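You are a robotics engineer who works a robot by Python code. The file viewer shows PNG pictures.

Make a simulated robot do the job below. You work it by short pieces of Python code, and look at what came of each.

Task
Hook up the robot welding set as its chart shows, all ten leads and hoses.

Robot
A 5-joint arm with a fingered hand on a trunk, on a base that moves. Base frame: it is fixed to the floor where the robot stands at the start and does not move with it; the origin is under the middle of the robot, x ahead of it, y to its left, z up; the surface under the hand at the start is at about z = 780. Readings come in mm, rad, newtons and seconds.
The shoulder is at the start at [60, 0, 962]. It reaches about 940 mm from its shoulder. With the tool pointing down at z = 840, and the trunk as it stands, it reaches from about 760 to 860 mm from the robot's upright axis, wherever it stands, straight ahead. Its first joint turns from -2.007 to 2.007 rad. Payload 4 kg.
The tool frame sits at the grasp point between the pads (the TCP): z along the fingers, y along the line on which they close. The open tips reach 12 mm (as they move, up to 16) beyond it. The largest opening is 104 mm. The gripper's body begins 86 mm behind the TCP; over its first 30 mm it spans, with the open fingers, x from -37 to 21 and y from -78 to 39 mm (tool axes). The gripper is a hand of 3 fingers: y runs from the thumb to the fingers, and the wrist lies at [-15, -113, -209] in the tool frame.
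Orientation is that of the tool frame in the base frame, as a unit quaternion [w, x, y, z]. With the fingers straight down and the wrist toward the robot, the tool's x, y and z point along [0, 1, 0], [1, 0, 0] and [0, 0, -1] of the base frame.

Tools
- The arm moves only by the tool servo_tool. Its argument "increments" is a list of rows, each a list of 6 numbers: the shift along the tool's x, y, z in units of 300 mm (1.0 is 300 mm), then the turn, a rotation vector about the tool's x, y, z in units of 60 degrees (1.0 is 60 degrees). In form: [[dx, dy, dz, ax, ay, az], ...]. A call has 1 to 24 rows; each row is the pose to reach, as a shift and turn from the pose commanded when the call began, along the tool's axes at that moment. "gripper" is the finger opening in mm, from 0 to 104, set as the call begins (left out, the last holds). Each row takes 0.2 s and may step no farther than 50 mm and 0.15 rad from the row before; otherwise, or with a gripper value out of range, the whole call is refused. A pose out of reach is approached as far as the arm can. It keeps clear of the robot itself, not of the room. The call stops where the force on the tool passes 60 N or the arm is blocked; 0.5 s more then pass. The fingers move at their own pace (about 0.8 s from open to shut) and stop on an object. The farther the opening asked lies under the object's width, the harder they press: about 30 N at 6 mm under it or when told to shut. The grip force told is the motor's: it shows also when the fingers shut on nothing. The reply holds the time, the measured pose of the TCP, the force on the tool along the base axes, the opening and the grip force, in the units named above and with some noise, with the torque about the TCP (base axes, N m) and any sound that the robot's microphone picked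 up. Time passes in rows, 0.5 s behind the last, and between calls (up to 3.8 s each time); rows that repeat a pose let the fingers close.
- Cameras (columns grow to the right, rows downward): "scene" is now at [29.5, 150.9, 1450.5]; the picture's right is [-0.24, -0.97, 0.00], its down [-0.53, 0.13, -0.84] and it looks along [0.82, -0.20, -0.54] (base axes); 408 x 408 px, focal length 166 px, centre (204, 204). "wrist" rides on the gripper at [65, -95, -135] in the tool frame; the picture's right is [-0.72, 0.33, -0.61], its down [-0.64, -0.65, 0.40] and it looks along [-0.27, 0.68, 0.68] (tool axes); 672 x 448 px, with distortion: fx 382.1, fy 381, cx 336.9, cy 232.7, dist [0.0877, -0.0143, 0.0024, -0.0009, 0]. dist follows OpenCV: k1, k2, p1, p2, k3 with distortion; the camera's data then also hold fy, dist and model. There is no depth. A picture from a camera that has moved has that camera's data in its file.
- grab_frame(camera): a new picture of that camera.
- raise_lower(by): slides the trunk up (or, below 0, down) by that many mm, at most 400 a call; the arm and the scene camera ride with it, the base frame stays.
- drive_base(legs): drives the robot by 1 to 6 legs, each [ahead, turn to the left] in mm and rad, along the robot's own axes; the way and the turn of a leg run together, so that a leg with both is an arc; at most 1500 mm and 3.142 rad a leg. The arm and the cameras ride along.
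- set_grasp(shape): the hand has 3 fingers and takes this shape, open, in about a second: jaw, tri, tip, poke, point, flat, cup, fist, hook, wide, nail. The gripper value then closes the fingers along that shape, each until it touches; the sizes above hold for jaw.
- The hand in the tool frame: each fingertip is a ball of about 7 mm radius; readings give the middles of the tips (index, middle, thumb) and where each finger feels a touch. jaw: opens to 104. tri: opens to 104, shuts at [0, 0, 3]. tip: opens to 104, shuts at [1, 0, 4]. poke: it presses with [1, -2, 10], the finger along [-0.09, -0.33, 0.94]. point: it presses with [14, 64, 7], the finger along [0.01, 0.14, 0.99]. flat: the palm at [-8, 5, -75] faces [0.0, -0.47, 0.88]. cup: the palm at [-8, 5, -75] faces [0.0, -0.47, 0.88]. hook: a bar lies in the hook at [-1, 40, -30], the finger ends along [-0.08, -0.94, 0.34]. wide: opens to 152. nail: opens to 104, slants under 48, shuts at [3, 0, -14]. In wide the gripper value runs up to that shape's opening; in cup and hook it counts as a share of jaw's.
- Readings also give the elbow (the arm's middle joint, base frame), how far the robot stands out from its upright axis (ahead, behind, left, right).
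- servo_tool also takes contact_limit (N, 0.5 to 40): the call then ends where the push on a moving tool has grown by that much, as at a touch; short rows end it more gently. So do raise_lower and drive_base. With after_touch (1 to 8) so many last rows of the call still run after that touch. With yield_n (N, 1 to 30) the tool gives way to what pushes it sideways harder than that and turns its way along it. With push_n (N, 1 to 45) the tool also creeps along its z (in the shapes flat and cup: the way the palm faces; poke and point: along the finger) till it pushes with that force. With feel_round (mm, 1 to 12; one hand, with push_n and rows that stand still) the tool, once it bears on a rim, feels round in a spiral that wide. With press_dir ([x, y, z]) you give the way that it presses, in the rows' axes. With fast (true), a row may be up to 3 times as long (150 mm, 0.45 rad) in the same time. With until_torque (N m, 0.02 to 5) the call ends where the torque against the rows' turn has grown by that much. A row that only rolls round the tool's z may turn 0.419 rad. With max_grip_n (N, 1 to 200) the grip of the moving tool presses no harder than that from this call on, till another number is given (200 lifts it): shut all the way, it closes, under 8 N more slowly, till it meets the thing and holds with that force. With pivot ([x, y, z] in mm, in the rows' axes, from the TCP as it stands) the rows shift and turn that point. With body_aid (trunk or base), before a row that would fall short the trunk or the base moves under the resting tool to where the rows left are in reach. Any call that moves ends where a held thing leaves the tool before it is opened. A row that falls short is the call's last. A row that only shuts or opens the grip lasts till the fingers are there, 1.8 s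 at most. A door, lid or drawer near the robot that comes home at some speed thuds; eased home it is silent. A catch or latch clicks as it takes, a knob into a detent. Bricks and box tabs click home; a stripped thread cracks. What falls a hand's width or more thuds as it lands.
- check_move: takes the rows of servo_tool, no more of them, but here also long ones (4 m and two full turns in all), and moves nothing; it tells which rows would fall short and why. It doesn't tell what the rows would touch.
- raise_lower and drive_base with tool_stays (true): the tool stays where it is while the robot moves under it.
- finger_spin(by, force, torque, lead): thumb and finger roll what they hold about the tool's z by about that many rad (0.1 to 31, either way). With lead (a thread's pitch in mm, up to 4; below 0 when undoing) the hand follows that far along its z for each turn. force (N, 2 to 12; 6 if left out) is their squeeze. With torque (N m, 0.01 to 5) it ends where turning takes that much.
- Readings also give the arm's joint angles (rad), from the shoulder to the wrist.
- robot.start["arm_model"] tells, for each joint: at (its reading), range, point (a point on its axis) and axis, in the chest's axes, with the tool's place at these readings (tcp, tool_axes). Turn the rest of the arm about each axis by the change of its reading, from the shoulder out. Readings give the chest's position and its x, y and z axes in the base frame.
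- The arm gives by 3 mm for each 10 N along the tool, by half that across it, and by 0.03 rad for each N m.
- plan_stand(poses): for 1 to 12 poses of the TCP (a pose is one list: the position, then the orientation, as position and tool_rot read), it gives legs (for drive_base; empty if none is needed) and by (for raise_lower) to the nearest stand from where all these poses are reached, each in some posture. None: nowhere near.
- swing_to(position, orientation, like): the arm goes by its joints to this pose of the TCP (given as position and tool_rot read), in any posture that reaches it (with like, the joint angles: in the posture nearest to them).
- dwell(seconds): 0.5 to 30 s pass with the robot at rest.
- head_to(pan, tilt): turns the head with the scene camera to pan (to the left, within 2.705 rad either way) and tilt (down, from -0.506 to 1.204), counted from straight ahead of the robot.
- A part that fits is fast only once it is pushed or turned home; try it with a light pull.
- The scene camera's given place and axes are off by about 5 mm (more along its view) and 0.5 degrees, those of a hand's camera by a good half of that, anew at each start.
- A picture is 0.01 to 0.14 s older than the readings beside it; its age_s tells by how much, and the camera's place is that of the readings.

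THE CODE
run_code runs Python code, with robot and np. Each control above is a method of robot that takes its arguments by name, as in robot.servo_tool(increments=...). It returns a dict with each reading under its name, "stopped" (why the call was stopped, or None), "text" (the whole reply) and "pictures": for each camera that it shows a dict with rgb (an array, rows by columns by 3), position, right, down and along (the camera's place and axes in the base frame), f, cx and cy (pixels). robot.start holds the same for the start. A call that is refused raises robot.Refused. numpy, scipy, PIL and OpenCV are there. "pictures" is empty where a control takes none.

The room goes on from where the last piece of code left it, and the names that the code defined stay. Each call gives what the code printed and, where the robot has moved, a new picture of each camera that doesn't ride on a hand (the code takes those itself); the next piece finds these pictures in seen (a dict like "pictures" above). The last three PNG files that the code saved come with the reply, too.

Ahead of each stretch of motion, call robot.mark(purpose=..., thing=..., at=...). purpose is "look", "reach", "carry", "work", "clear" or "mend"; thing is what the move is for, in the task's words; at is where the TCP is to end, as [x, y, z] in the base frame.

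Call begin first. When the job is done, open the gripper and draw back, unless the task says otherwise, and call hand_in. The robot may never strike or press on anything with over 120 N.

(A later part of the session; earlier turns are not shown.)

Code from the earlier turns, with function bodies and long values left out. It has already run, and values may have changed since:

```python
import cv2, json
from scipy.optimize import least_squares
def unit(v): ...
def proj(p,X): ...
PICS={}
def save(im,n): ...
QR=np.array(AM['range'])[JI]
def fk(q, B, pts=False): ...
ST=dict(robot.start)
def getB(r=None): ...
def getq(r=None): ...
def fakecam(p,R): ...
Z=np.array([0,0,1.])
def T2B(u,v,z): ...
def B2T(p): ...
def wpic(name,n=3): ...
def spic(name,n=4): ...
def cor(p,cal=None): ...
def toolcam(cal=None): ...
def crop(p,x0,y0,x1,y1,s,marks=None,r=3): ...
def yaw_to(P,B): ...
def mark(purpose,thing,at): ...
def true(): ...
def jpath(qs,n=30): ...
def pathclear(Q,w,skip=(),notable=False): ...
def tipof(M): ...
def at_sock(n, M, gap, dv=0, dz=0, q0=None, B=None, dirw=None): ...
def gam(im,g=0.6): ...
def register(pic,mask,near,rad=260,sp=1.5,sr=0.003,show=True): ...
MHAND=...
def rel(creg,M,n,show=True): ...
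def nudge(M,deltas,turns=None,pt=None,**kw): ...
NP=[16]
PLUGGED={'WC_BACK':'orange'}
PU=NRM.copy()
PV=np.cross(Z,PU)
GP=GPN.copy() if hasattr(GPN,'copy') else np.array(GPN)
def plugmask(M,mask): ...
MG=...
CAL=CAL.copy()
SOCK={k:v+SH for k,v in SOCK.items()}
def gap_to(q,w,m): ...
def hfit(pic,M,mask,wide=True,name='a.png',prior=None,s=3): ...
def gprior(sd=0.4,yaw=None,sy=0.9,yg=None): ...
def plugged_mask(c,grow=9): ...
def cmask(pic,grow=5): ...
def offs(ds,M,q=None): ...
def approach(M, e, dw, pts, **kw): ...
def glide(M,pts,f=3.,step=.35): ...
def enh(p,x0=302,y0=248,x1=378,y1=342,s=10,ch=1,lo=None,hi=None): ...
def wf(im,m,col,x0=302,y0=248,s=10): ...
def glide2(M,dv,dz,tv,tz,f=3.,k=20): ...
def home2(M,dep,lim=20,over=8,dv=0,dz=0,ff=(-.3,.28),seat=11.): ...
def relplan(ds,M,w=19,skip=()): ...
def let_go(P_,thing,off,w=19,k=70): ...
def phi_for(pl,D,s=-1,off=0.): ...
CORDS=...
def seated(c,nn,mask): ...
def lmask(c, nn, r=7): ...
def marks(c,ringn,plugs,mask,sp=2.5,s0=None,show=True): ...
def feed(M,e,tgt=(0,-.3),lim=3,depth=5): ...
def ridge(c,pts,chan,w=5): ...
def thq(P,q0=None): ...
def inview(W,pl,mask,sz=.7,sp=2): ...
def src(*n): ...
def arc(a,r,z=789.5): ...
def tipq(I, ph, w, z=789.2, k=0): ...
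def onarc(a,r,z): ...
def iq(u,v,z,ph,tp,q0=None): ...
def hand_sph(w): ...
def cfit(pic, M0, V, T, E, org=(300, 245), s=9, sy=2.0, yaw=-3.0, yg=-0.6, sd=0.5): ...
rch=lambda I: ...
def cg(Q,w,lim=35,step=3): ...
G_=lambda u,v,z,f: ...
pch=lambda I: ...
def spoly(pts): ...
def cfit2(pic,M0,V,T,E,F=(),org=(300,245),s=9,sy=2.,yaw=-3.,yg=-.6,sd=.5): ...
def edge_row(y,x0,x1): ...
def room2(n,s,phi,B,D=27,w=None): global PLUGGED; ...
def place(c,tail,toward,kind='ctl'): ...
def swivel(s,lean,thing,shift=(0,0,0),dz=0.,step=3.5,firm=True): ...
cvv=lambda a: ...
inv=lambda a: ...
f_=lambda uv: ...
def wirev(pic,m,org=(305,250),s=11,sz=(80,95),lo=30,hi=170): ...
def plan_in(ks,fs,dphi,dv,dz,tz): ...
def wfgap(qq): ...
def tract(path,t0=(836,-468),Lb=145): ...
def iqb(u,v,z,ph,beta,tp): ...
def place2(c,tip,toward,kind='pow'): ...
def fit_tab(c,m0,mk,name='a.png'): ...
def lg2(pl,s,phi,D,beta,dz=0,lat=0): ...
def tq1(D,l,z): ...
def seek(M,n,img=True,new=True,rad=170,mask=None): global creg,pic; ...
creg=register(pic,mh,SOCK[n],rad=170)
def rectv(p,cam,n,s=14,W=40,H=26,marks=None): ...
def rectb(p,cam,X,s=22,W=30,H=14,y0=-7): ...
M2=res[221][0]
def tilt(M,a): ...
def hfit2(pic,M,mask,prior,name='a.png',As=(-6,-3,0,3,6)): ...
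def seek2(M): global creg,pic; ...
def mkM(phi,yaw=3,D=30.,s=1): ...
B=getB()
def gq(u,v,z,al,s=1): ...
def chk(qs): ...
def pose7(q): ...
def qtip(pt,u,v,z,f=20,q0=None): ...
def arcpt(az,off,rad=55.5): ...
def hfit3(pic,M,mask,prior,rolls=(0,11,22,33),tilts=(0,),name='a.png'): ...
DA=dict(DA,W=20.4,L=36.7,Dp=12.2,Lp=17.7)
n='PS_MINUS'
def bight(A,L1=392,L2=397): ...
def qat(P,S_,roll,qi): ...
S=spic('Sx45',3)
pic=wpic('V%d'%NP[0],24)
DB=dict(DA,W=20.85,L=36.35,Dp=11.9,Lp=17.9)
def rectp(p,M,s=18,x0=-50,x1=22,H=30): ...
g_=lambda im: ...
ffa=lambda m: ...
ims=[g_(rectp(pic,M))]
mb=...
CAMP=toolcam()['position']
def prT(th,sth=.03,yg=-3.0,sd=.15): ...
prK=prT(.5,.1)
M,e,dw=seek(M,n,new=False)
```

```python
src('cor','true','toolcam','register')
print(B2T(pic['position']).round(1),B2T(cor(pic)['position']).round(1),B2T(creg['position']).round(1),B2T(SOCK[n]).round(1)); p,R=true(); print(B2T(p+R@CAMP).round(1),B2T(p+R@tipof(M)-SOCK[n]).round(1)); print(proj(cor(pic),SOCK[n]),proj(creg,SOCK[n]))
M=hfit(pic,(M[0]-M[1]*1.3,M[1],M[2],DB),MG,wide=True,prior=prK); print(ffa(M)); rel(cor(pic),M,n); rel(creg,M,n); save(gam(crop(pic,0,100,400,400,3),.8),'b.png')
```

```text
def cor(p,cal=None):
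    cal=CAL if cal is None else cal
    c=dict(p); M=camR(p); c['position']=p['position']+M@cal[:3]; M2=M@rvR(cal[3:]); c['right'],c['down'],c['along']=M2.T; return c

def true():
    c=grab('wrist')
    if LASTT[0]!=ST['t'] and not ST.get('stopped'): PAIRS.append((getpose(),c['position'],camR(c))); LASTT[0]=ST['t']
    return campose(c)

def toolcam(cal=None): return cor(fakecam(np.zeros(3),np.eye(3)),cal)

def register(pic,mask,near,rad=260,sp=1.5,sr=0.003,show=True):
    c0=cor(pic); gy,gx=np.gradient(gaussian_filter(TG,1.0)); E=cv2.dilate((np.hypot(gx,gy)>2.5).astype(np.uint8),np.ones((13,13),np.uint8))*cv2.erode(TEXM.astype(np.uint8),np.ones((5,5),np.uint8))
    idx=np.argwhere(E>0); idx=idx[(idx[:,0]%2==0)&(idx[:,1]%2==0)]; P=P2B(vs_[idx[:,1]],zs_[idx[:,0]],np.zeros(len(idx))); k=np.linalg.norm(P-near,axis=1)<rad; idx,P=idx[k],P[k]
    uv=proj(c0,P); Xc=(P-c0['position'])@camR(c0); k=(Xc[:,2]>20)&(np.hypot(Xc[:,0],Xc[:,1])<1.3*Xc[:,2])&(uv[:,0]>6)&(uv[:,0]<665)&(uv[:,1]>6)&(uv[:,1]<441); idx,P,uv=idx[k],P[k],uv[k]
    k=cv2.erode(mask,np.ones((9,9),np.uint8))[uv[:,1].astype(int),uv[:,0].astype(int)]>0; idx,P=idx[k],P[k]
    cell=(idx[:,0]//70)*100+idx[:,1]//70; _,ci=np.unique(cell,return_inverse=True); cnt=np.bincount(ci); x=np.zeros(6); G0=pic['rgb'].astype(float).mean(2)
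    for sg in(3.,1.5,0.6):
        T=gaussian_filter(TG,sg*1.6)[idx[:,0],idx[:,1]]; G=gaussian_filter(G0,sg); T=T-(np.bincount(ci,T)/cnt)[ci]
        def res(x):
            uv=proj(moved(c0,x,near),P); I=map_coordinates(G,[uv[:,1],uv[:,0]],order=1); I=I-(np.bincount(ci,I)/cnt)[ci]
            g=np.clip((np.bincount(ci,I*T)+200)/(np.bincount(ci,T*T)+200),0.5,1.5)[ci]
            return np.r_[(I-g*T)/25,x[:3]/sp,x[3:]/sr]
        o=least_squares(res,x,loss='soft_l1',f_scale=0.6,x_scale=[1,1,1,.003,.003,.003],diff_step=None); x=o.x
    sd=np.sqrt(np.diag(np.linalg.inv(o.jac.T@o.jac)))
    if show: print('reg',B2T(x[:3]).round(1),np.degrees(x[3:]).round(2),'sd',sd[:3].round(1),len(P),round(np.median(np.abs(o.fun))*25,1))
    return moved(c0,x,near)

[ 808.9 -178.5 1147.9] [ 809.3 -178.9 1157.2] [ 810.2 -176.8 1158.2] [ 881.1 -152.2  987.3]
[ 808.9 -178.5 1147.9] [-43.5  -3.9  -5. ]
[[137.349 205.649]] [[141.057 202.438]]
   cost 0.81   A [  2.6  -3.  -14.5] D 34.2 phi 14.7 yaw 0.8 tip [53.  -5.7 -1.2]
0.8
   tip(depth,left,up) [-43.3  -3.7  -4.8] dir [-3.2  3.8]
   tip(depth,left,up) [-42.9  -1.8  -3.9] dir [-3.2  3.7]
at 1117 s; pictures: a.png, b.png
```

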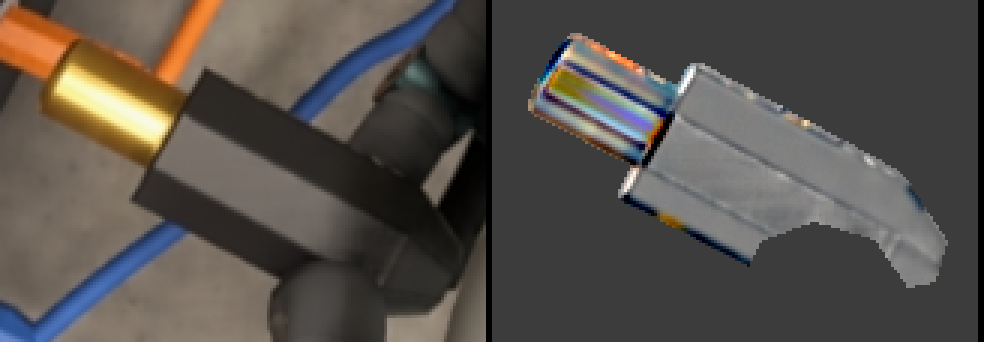

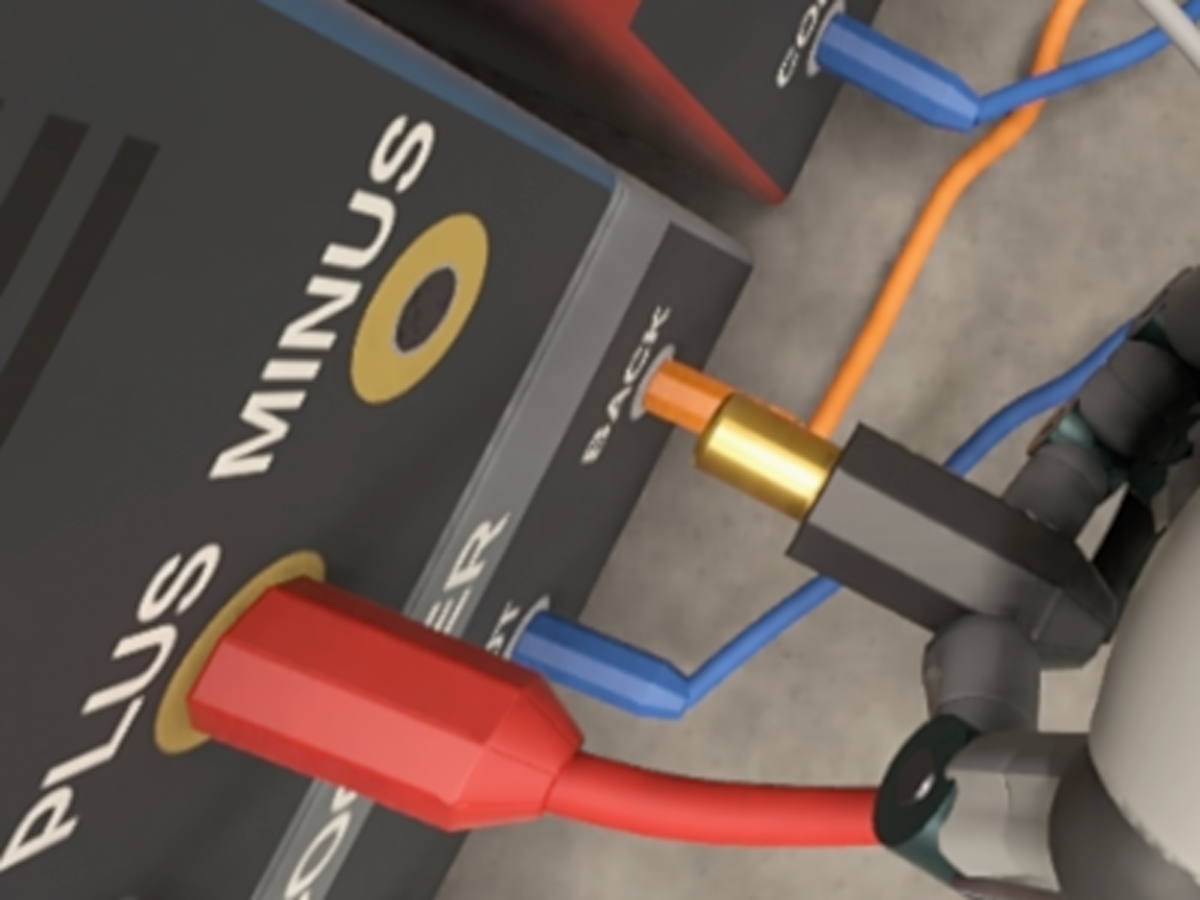

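```python
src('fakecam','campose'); print(CAMP,CAL)
CAMP=np.array([65,-95,-135.]); CAMC=toolcam()['position']; print(CAMC)
def prT(th,sth=.03,yg=-3.0,sd=.15):
    g=gprior(sd=sd,sy=30,yg=yg,yaw=0)
    return lambda m:np.r_[g(m),(-np.degrees(np.arcsin(m[1]@unit(m[0]-CAMC)))-th)/sth]
prK=prT(.5,.1); M=hfit(pic,(M[0]-M[1]*1.3,M[1],M[2],DB),MG,wide=True,prior=prK); print(ffa(M)); rel(cor(pic),M,n); p_,R_,e=rel(creg,M,n); d=R_@M[1]; dw=np.degrees([d@PV,d[2]])
p,R=true(); print(B2T(p).round(1),B2T(fk(getq(),getB())[0]).round(1),B2T(ST['position']).round(1))
```

```text
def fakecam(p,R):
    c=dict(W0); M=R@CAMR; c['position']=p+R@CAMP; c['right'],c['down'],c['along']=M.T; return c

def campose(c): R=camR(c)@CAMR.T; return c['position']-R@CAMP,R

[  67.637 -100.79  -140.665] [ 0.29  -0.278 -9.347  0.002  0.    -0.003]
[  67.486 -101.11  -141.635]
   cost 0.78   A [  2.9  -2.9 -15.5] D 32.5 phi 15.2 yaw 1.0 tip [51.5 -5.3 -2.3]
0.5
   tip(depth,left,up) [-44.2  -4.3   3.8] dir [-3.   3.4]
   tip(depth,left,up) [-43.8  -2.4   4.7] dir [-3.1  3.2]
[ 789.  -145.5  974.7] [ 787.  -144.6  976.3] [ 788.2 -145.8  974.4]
at 1117 s; pictures: a.png
```

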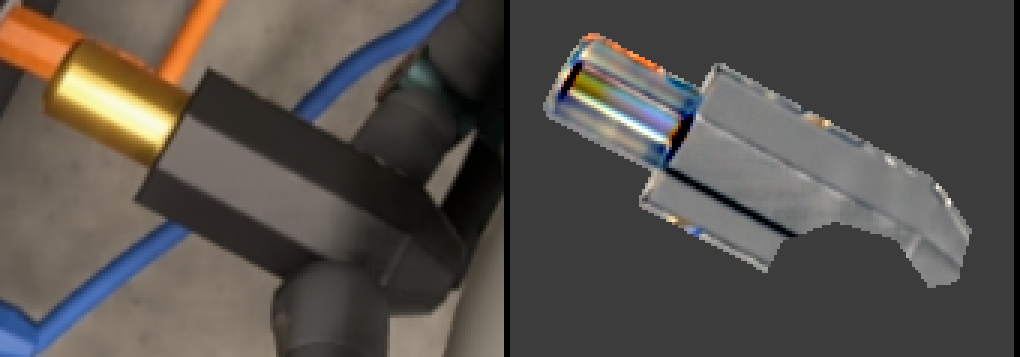

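```python
CAMP=np.array([67.637,-100.79,-140.665])-(CAMC-np.array([65,-95,-135.])); CAMC=toolcam()['position']; print(CAMP,CAMC)
prK=prT(.5,.1); M=hfit(pic,M,MG,wide=True,prior=prK); print(ffa(M)); rel(cor(pic),M,n); p_,R_,e=rel(creg,M,n); d=R_@M[1]; dw=np.degrees([d@PV,d[2]])
p,R=true(); print(B2T(p).round(1),B2T(ST['position']).round(1))
for dep in (-7,10,22):
    q1,er=at_sock(n,M,-dep,q0=getq()); pp,RR=fk(q1,B); print(dep,q1.round(2),pathclear([q1],11),cg([q1],11),B2T(pp+RR@CAMC).round())
assert abs(e[2])<7 and abs(e[1])<6
mark('carry','black plug into PS_MINUS',SOCK[n]-PU*56)
r=approach(M,e,dw*np.array([1,.6]),[(-22,-.5,2),(-7,0,.6)],step=7)
```

```text
[  65.151  -94.68  -134.03 ] [  67.637 -100.79  -140.665]
   cost 0.79   A [  2.8  -2.9 -15. ] D 32.9 phi 15.2 yaw 1.0 tip [51.7 -5.3 -1.7]
0.5
   tip(depth,left,up) [-44.3  -4.3   4.3] dir [-3.   3.3]
   tip(depth,left,up) [-43.9  -2.5   5.2] dir [-3.1  3.2]
[ 788.5 -145.8  975.6] [ 788.2 -145.8  974.4]
-7 [0.04 0.8  1.87 0.28 2.03] [('PS', 21.3, (54, 0)), ('PS_PLUS', 27.6, (26, 0)), ('WF', 51.2, (6, 0))] {'red1': ((27.7, 26), 0)} [ 857. -171. 1155.]
10 [0.04 0.83 1.81 0.32 2.02] [('PS', 14.2, (54, 0)), ('PS_PLUS', 23.5, (26, 0)), ('WF', 34.2, (6, 0))] {'red1': ((30.0, 26), 0)} [ 874. -171. 1155.]
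22 [0.05 0.85 1.76 0.34 2.01] [('PS', 13.6, (54, 0)), ('WF', 22.2, (6, 0)), ('PS_PLUS', 23.4, (26, 0))] {'red1': ((32.4, 27), 0)} [ 886. -170. 1155.]
t 1118.5 stop None T [ 824.8 -147.2  973.2] F [-0.2 -0.8 -0.9] w 8.9 ff 29.7 q [0.04 0.8  1.9  0.23 2.02]
    touch: [[3.0, 8.2, -12.4], -, [3.3, -12.1, -13.1]]
at 1118 s; pictures: scene, a.png
```

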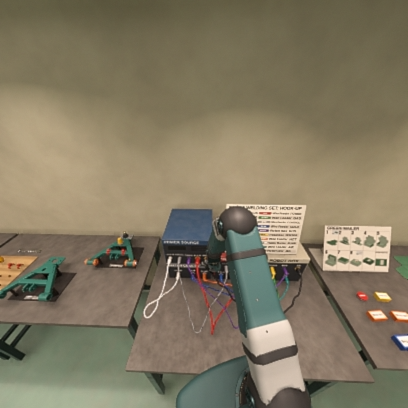

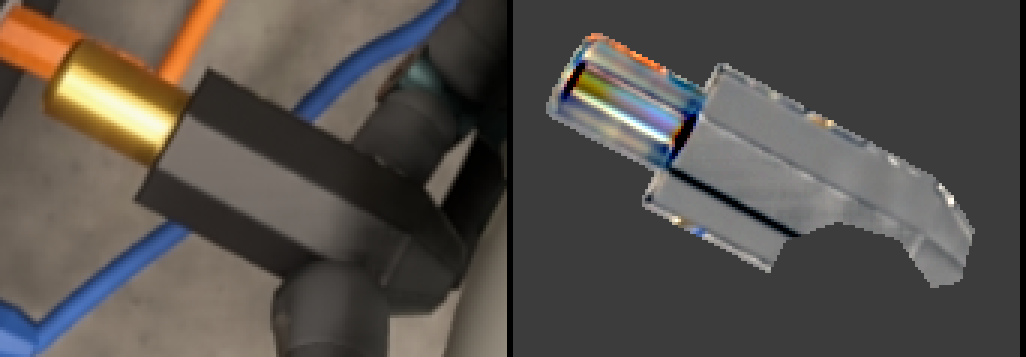

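```python
NP[0]+=1; pic=wpic('V%d'%NP[0],16); M,e,dw=seek(M,n,new=False); print(ffa(M),e,dw,ST['touch'])
im,to=rectv(pic,creg,n,s=16,W=44,H=40); a_=g_(rectp(pic,M,s=14)); save(a_,'a.png'); save(gam(im,.7),'c.png')
```

```text
cost 0.74   A [  2.8  -2.8 -15. ] D 32.8 phi 15.3 yaw 1.0 tip [51.6 -5.3 -1.7]
reg [-0.6  2.8 -0.8] [-0.1   0.13 -0.  ] sd [0.  0.  0.1] 9384 5.7
   tip(depth,left,up) [-6.7 -0.4  1.5] dir [0.  1.7]
   ring [ 0.38 -0.11  0.05] 0.1 4.9
   tip(depth,left,up) [-6.3 -0.5  1.6] dir [0.  1.7]
   ray [ 0.16  0.11 -0.98]
0.5 [-6.345 -0.534  1.581] [0.018 1.65 ] [[3.0, 8.2, -12.4], None, [3.3, -12.1, -13.1]]
at 1118 s; pictures: b.png, a.png, c.png
```

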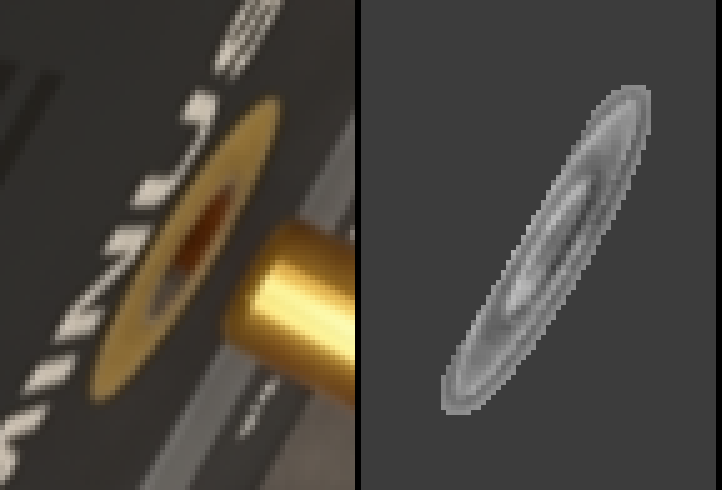

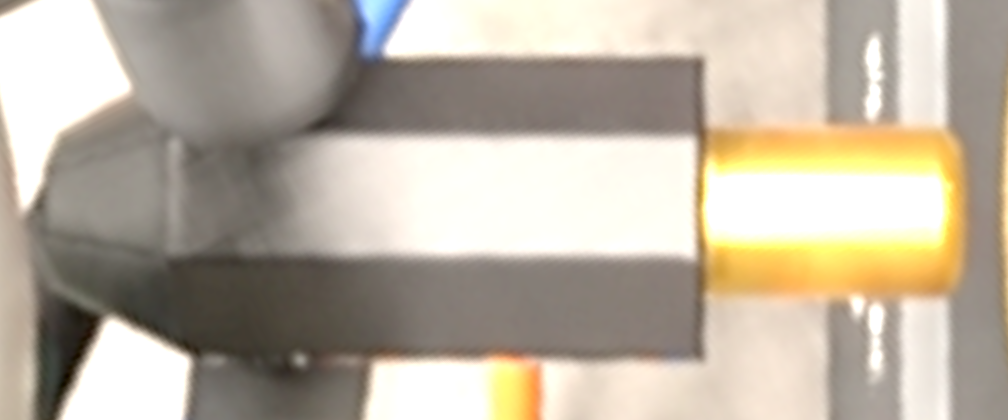

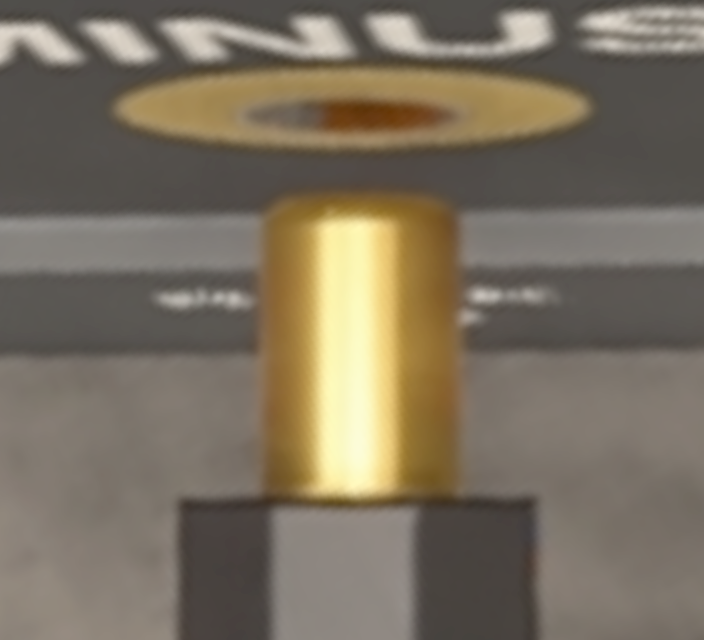

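```python
mark('work','black plug into PS_MINUS',SOCK[n]-PU*32)
r=feed(M,e,(0,.6),lim=3,depth=7)
```

```text
t 1121.7 stop stopped in row 13: the force on the tool changed by as much  T [ 835.6 -147.9  973.7] F [-1.6 -0.4 -1.2] w 8.9 ff 30.0 q [0.04 0.82 1.86 0.25 2.01]
    touch: [[2.8, 8.7, -11.9], -, [2.0, -12.7, -13.1]]
at 1122 s; pictures: scene
```

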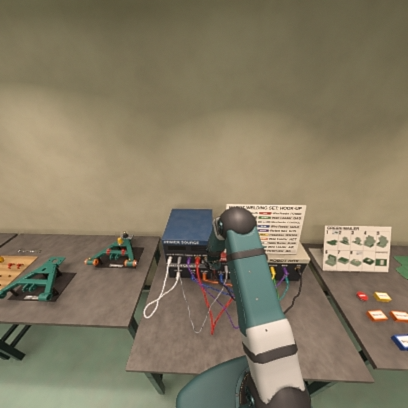

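```python
NP[0]+=1; pic=wpic('V%d'%NP[0],10); c=cor(pic)
mh=plugmask(M,MG*MHAND)*cmask(pic)*plugged_mask(c); creg=register(pic,mh,SOCK[n],rad=170,show=True); rel(creg,M,n)
im,to=rectv(pic,creg,n,s=16,W=44,H=40); save(gam(im,.7),'c.png'); save(g_(rectp(pic,M,s=14)),'a.png')
```

```text
reg [1.4 1.7 0.4] [-0.01  0.07  0.03] sd [0.  0.  0.1] 5626 6.6
   tip(depth,left,up) [ 4.8 -1.1  0.7] dir [0.  1.8]
at 1122 s; pictures: c.png, a.png
```

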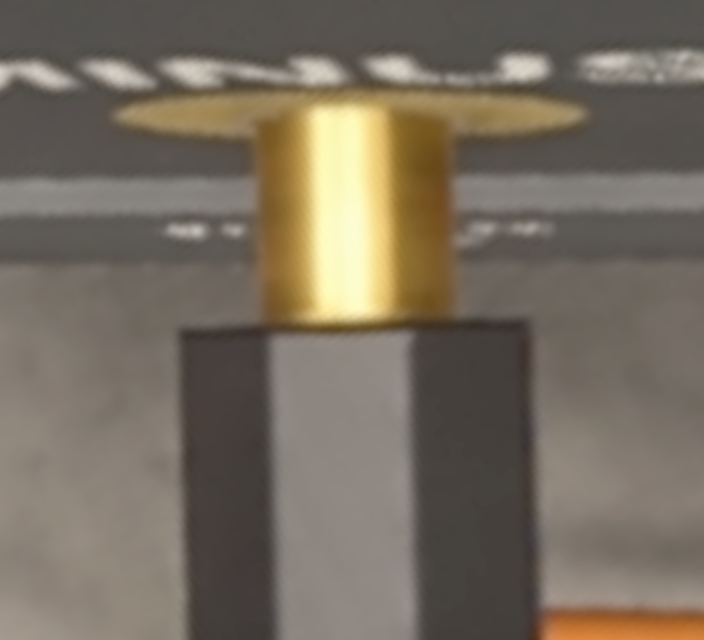

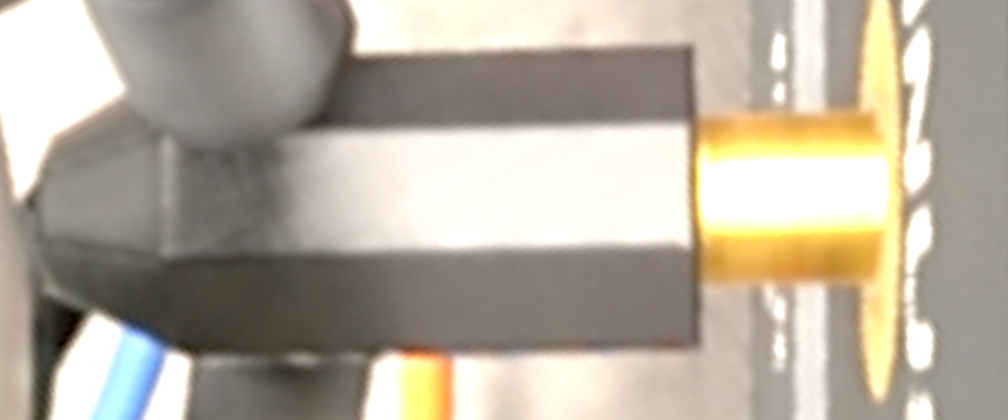

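```python
r=home2(M,4.8,lim=20,over=5.5,dv=1.0,dz=1.0,ff=(0,.03))
```

```text
t 1123.8 stop None T [ 845.4 -146.6  974. ] F [-17.3  -2.3  -1.7] w 8.9 ff 30.0 q [0.05 0.84 1.81 0.29 2.01]
    touch: [[3.7, 9.2, -12.4], -, [0.4, -11.9, -14.0]]
None [-0.01 -0.13 -0.2 ]
at 1124 s; pictures: scene
```

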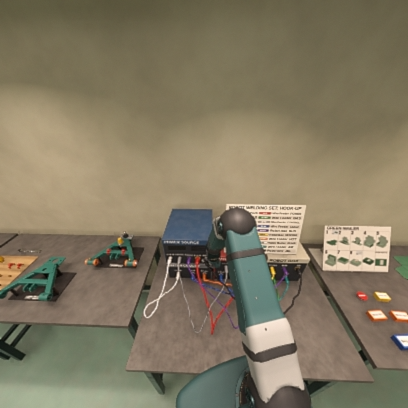

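```python
NP[0]+=1; pic=wpic('V%d'%NP[0],8); c=cor(pic); rel(c,M,n)
im,to=rectv(pic,c,n,s=16,W=44,H=40); save(gam(im,.7),'c.png'); save(gam(crop(pic,160,160,420,360,4),.7),'a.png'); print(pathclear(offs([(0,0,0),(6,0,0)],M),9))
```

```text
tip(depth,left,up) [13.4 -2.1  0.3] dir [-0.2  1.3]
[('PS', 12.6, (54, 1)), ('PS_PLUS', 23.2, (27, 1)), ('WF', 24.3, (6, 1))]
at 1124 s; pictures: c.png, a.png
```

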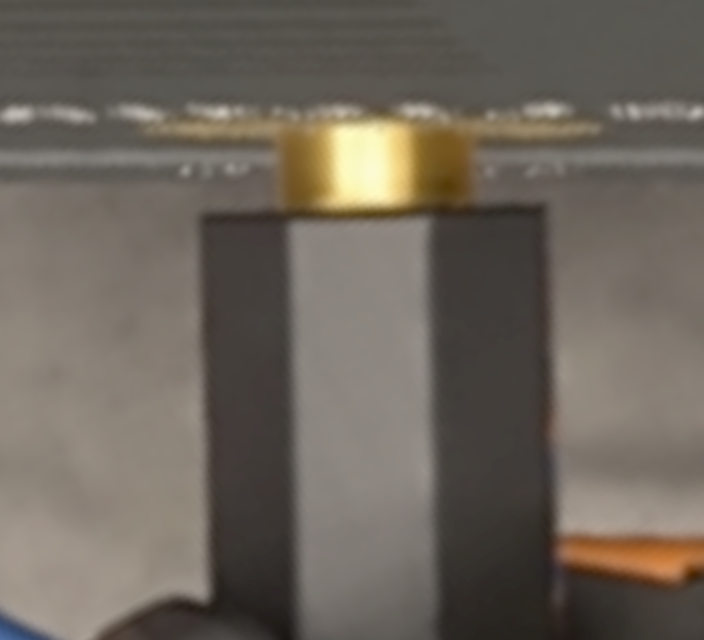

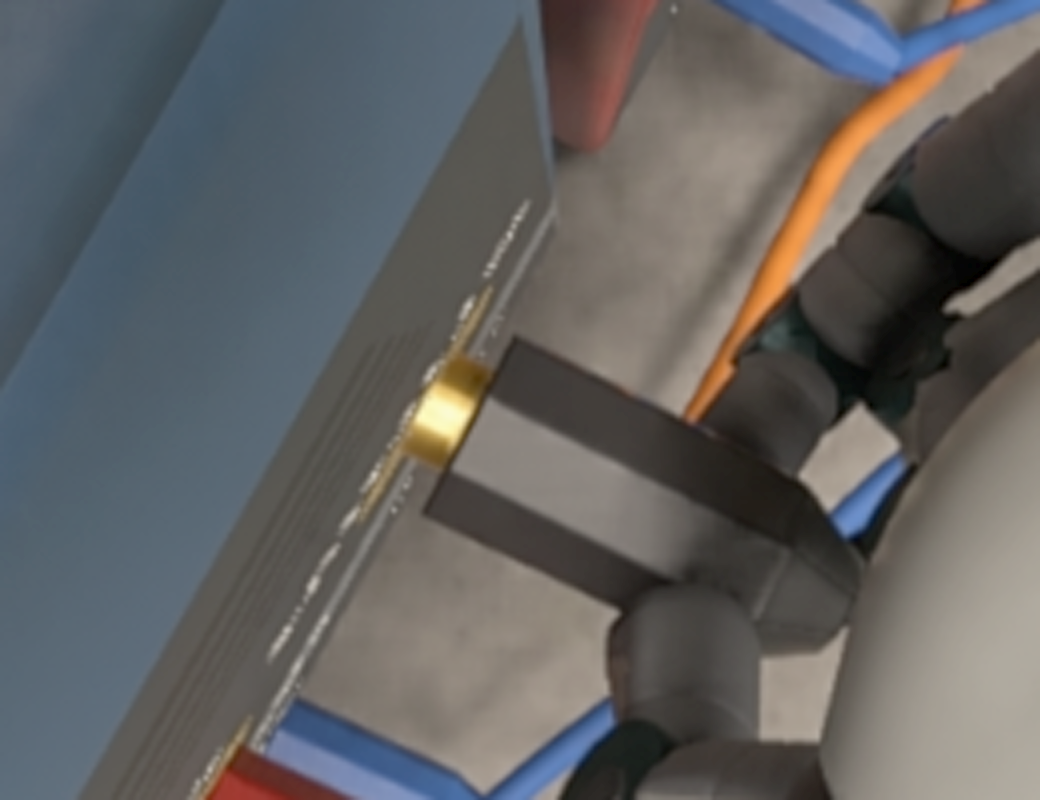

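```python
r=nudge(M,[(k,.05*k,.03*k) for k in (1.2,2.4,3.6,4.8,6.)],contact_limit=9); print(r.get('heard'))
```

```text
t 1125.1 stop None T [ 850.3 -146.9  973.9] F [-21.2  -0.4   0.1] w 8.9 ff 30.2 q [0.05 0.85 1.78 0.31 2.01]
    touch: [[4.1, 8.8, -11.6], -, [-0.2, -12.1, -13.8]]
    heard: snap
snap
at 1125 s; pictures: scene
```

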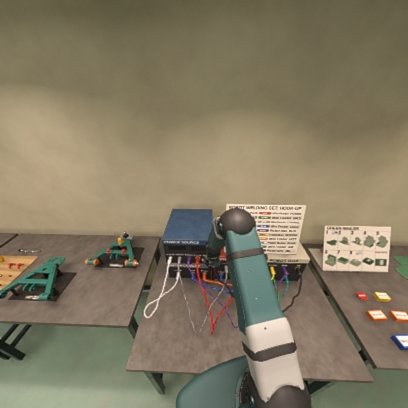

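```python
PLUGGED['PS_MINUS']='black'
NP[0]+=1; pic=wpic('V%d'%NP[0],8); c=cor(pic); rel(c,M,n); save(gam(crop(pic,160,160,420,360,4),.7),'a.png')
mA=(SOCK[n]-PU*.3,PU,Z,DB)
qs=offs([(-7,-3,4),(-14,-11,15),(-36,-24,42)],M); print([gap_to(q,26,mA) for q in [getq()]+qs])
CORDS['blackA']=([(835,-152,987),(800,-185,962),(760,-225,925),(700,-290,860),(600,-420,790)],4.5)
def view(q):
    pp,RR=fk(q,B); cam=cor(fakecam(pp,RR)); out=[]
    for k,X in SOCK.items():
        uv=proj(cam,X-PU*10)[0]; ok=(X-cam['position'])@cam['along']>0 and 5<uv[0]<667 and 5<uv[1]<443 and MHAND[int(uv[1]),int(uv[0])]>0
        if not ok: out.append(k)
    return out,B2T(cam['position']).round()
best=[]
for u in (520,560,600):
  for v in (-150,-250,-350,-450,-550,-620):
    for z in (980,1050,1120):
      for S_ in (2.3,2.5,2.7,2.9):
        for ro in (-.4,0,.4,.8,1.2):
            T=T2B(u,v,z); G=lambda q:fk(q,B)[0]+fk(q,B)[1]@GP
            o=least_squares(lambda x:G(np.r_[x,S_-x[1]-x[2],ro])-T,[yaw_to(T,B),.7,2.2],bounds=(QR[:3,0]+.005,QR[:3,1]-.05),max_nfev=20); x=o.x
            if np.linalg.norm(o.fun)>1: continue
            q=np.r_[x,S_-x[1]-x[2],ro]; m_,cp=view(q); best.append((len(m_),u,v,z,S_,ro,m_,cp.tolist(),q))
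best.sort(key=lambda x:x[0])
for b in best[:12]: print(b[:-1])
```

```text
tip(depth,left,up) [20.3 -0.6 -0.1] dir [0.  1.2]
[(-2.4, 24), (-1.6, 24), (7.7, 24), (39.2, 0)]
(10, 600, -450, 1120, 2.9, 0, ['PS_COOLER', 'PS_ROBOT', 'PS_PLUS', 'PS_MINUS', 'WC_PUMP', 'WC_OUT', 'WC_BACK', 'WF_CONTROL', 'WF_POWER', 'WF_COLD'], [596.0, -372.0, 1276.0])
(10, 600, -450, 1120, 2.9, 0.4, ['PS_COOLER', 'PS_FEEDER', 'PS_ROBOT', 'PS_PLUS', 'PS_MINUS', 'WC_PUMP', 'WC_OUT', 'WC_BACK', 'WF_CONTROL', 'WF_COLD'], [618.0, -389.0, 1282.0])
(13, 600, -550, 1120, 2.7, -0.4, ['PS_COOLER', 'PS_FEEDER', 'PS_ROBOT', 'PS_PLUS', 'WC_PUMP', 'WC_OUT', 'WC_BACK', 'WF_CONTROL', 'WF_POWER', 'WF_CRASH', 'WF_COLD', 'WF_HOT', 'WF_GAS'], [568.0, -443.0, 1254.0])
(13, 600, -550, 1120, 2.7, 0, ['PS_COOLER', 'PS_FEEDER', 'PS_ROBOT', 'PS_PLUS', 'PS_MINUS', 'WC_PUMP', 'WC_BACK', 'WF_CONTROL', 'WF_POWER', 'WF_CRASH', 'WF_COLD', 'WF_HOT', 'WF_GAS'], [592.0, -453.0, 1264.0])
(14, 600, -150, 980, 2.9, 0.8, ['PS_COOLER', 'PS_FEEDER', 'PS_ROBOT', 'PS_PLUS', 'PS_MINUS', 'WC_PUMP', 'WC_OUT', 'WF_CONTROL', 'WF_CRASH', 'RB_SENSOR', 'RB_BUS', 'RB_JIG', 'RB_GAS', 'RB_AIR'], [586.0, -104.0, 1147.0])
(14, 600, -150, 1050, 2.9, -0.4, ['PS_PLUS', 'PS_MINUS', 'WC_OUT', 'WC_BACK', 'WF_POWER', 'WF_CRASH', 'WF_COLD', 'WF_GAS', 'WF_AIR', 'RB_SENSOR', 'RB_BUS', 'RB_JIG', 'RB_GAS', 'RB_AIR'], [514.0, -127.0, 1200.0])
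(14, 600, -150, 1050, 2.9, 0, ['PS_COOLER', 'PS_FEEDER', 'WC_BACK', 'WF_CONTROL', 'WF_POWER', 'WF_CRASH', 'WF_COLD', 'WF_HOT', 'WF_GAS', 'RB_SENSOR', 'RB_BUS', 'RB_JIG', 'RB_GAS', 'RB_AIR'], [534.0, -108.0, 1206.0])
(14, 600, -150, 1120, 2.9, 0, ['PS_COOLER', 'PS_MINUS', 'WC_BACK', 'WF_CONTROL', 'WF_POWER', 'WF_CRASH', 'WF_COLD', 'WF_HOT', 'WF_GAS', 'RB_SENSOR', 'RB_BUS', 'RB_JIG', 'RB_GAS', 'RB_AIR'], [534.0, -108.0, 1276.0])
(14, 600, -450, 1050, 2.9, -0.4, ['PS_COOLER', 'PS_FEEDER', 'PS_ROBOT', 'PS_PLUS', 'PS_MINUS', 'WC_PUMP', 'WC_OUT', 'WC_BACK', 'WF_CONTROL', 'WF_POWER', 'WF_COLD', 'WF_HOT', 'RB_JIG', 'RB_AIR'], [569.0, -367.0, 1200.0])
(14, 600, -450, 1050, 2.9, 0, ['PS_COOLER', 'PS_FEEDER', 'PS_ROBOT', 'PS_PLUS', 'PS_MINUS', 'WC_PUMP', 'WC_OUT', 'WC_BACK', 'WF_CONTROL', 'WF_POWER', 'WF_CRASH', 'WF_COLD', 'WF_HOT', 'WF_GAS'], [596.0, -372.0, 1206.0])
(14, 600, -550, 1120, 2.7, 0.4, ['PS_COOLER', 'PS_FEEDER', 'PS_ROBOT', 'PS_PLUS', 'PS_MINUS', 'WC_PUMP', 'WC_BACK', 'WF_CONTROL', 'WF_POWER', 'WF_CRASH', 'WF_COLD', 'WF_HOT', 'WF_GAS', 'WF_AIR'], [609.0, -472.0, 1275.0])
(14, 600, -550, 1120, 2.9, 0, ['PS_COOLER', 'PS_FEEDER', 'PS_ROBOT', 'PS_PLUS', 'PS_MINUS', 'WC_PUMP', 'WC_OUT', 'WC_BACK', 'WF_CONTROL', 'WF_POWER', 'WF_CRASH', 'WF_COLD', 'WF_HOT', 'RB_SENSOR'], [614.0, -473.0, 1276.0])
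at 1125 s; pictures: a.png
```

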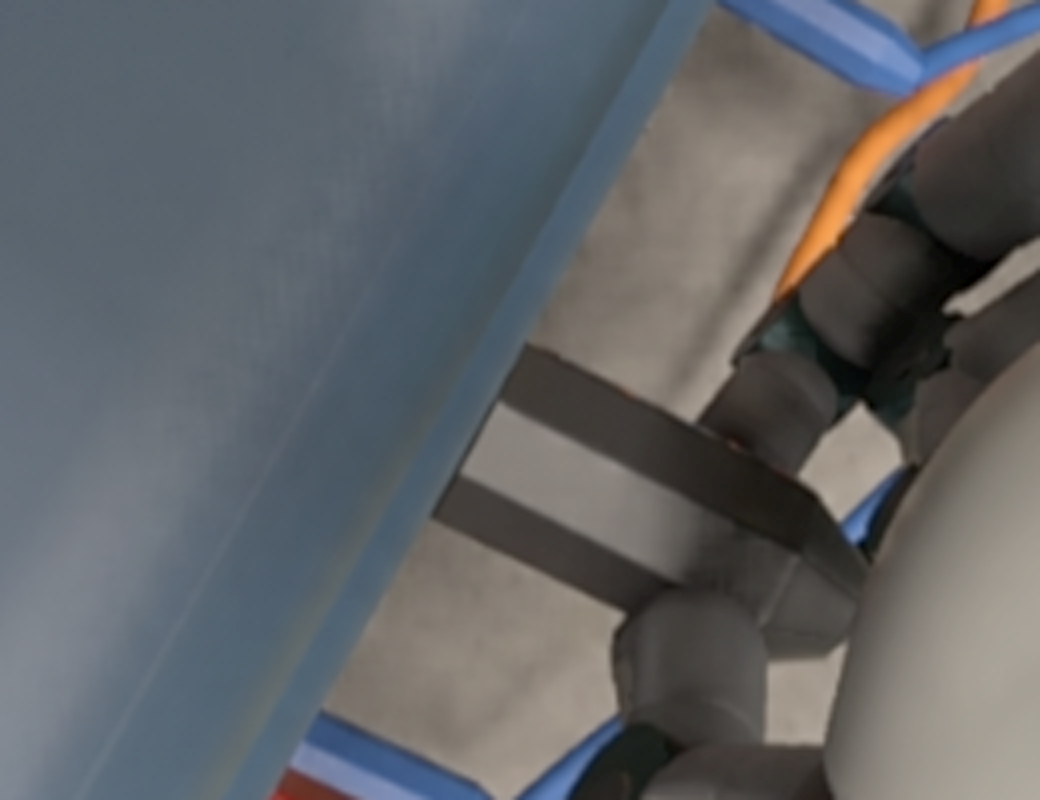

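```python
qs=offs([(-7,-1,6),(-14,-8,17),(-36,-20,45)],M); print([gap_to(q,28,mA) for q in [getq()]+qs])
best=[]
for u in (620,660):
  for v in (-120,-170,-220):
    for z in (1080,1140):
      for S_ in (2.7,2.9,3.1):
        for ro in (.4,.7,1.,1.3):
            T=T2B(u,v,z); G=lambda q:fk(q,B)[0]+fk(q,B)[1]@GP
            o=least_squares(lambda x:G(np.r_[x,S_-x[1]-x[2],ro])-T,[yaw_to(T,B),.7,2.2],bounds=(QR[:3,0]+.005,QR[:3,1]-.05),max_nfev=20); x=o.x
            if np.linalg.norm(o.fun)>1: continue
            q=np.r_[x,S_-x[1]-x[2],ro]; m_,cp=view(q); mm=[k for k in m_ if k[:2] in('PS','WC')]; best.append((len(mm),len(m_),u,v,z,S_,ro,m_,q))
best.sort(key=lambda x:x[:2])
for b in best[:6]: print(b[:-1])
```

```text
[(-1.6, 14), (2.2, 24), (9.3, 0), (37.9, 0)]
(0, 1, 620, -120, 1140, 2.9, 1.3, ['RB_JIG'])
(0, 1, 660, -120, 1140, 2.9, 1.3, ['RB_JIG'])
(0, 3, 660, -120, 1140, 2.7, 1.3, ['WF_HOT', 'RB_BUS', 'RB_JIG'])
(0, 4, 660, -120, 1080, 2.7, 1.3, ['RB_SENSOR', 'RB_BUS', 'RB_JIG', 'RB_AIR'])
(0, 7, 660, -120, 1140, 2.9, 1.0, ['WF_HOT', 'WF_GAS', 'WF_AIR', 'RB_BUS', 'RB_JIG', 'RB_GAS', 'RB_AIR'])
(0, 9, 660, -120, 1080, 2.7, 1.0, ['WF_COLD', 'WF_HOT', 'WF_GAS', 'WF_AIR', 'RB_SENSOR', 'RB_BUS', 'RB_JIG', 'RB_GAS', 'RB_AIR'])
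at 1125 s; pictures: none, as the robot has not moved
```

```python
qf=qat((635,-120,1140),2.9,1.3,getq()); qm=qat((750,-160,1085),2.9,1.85,getq())
P_,Q=jpath(qs+[qm,qf]); print(pathclear(Q[25:],28),cg(Q,28),Q[:,2].max().round(2),[gap_to(q,28,mA)[0] for q in Q[:70:7]]); chk([Q[i] for i in range(15,len(Q),15)])
r=let_go(P_,'black plug in PS_MINUS',-PU*5.5,w=28,k=62)
```

```text
[('PS_MINUS', 11.3, (0, 0)), ('PS', 37.4, (54, 0)), ('PS_PLUS', 41.0, (24, 0))] {'red1': ((29.1, 26), 0), 'blackA': ((-0.6, 14), 0)} 2.42 [-1.6, 1.1, 4.9, 9.5, 16.4, 25.8, 36.0, 46.2, 57.2, 69.3]
every row is in reach
fingertips at the last pose, as now bent (base frame): [[661.0, 54.0, 1132.0], [660.0, 28.0, 1175.0], [638.0, 61.0, 1148.0]]
t 1130.4 stop None T [ 637.  -115.2 1126.4] F [-0.5  0.9  0.1] w 28.6 ff 0.1 q [-0.13  0.12  2.41  0.37  1.29]
at 1130 s; pictures: scene
```

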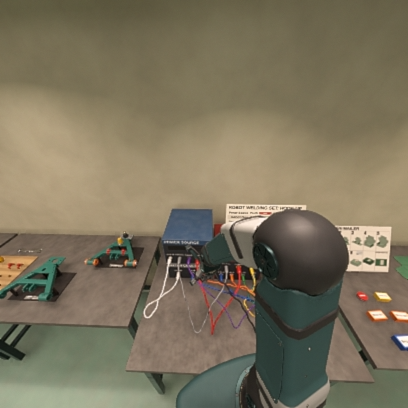

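```python
W=wpic('Wend',16); save(gam(crop(W,0,0,672,448,2.3),.8),'a.png'); S=spic('Send',12); save(gam(crop(S,130,190,408,400,5),.8),'b.png'); print(PLUGGED,len(PLUGGED))
c=cor(W); tiles=[]
for k,X in SOCK.items():
    uv=proj(c,X-PU*12)[0]; rng=np.linalg.norm(X-c['position']); h=42*382/rng; 
    Mx=np.array([[240/(2*h),0,120-uv[0]*240/(2*h)],[0,240/(2*h),120-uv[1]*240/(2*h)]]); t=gam(cv2.warpAffine(W['rgb'],Mx,(240,240),flags=cv2.INTER_CUBIC),.7); cv2.putText(t,k+' '+PLUGGED[k],(3,14),0,.45,(255,255,0),1); tiles.append(t)
save(np.vstack([np.hstack(tiles[i:i+5]) for i in range(0,20,5)]),'c.png')
```

```text
{'WC_BACK': 'orange', 'RB_AIR': 'teal', 'WF_COLD': 'blue', 'WC_PUMP': 'white', 'PS_COOLER': 'white', 'WF_AIR': 'teal', 'WF_CRASH': 'yellow', 'WC_OUT': 'blue', 'WF_HOT': 'orange', 'WF_GAS': 'green', 'RB_GAS': 'green', 'RB_SENSOR': 'yellow', 'PS_PLUS': 'red', 'PS_ROBOT': 'purple', 'RB_BUS': 'purple', 'WF_POWER': 'red', 'PS_FEEDER': 'grey', 'WF_CONTROL': 'grey', 'RB_JIG': 'black', 'PS_MINUS': 'black'} 20
at 1130 s; pictures: a.png, b.png, c.png
```

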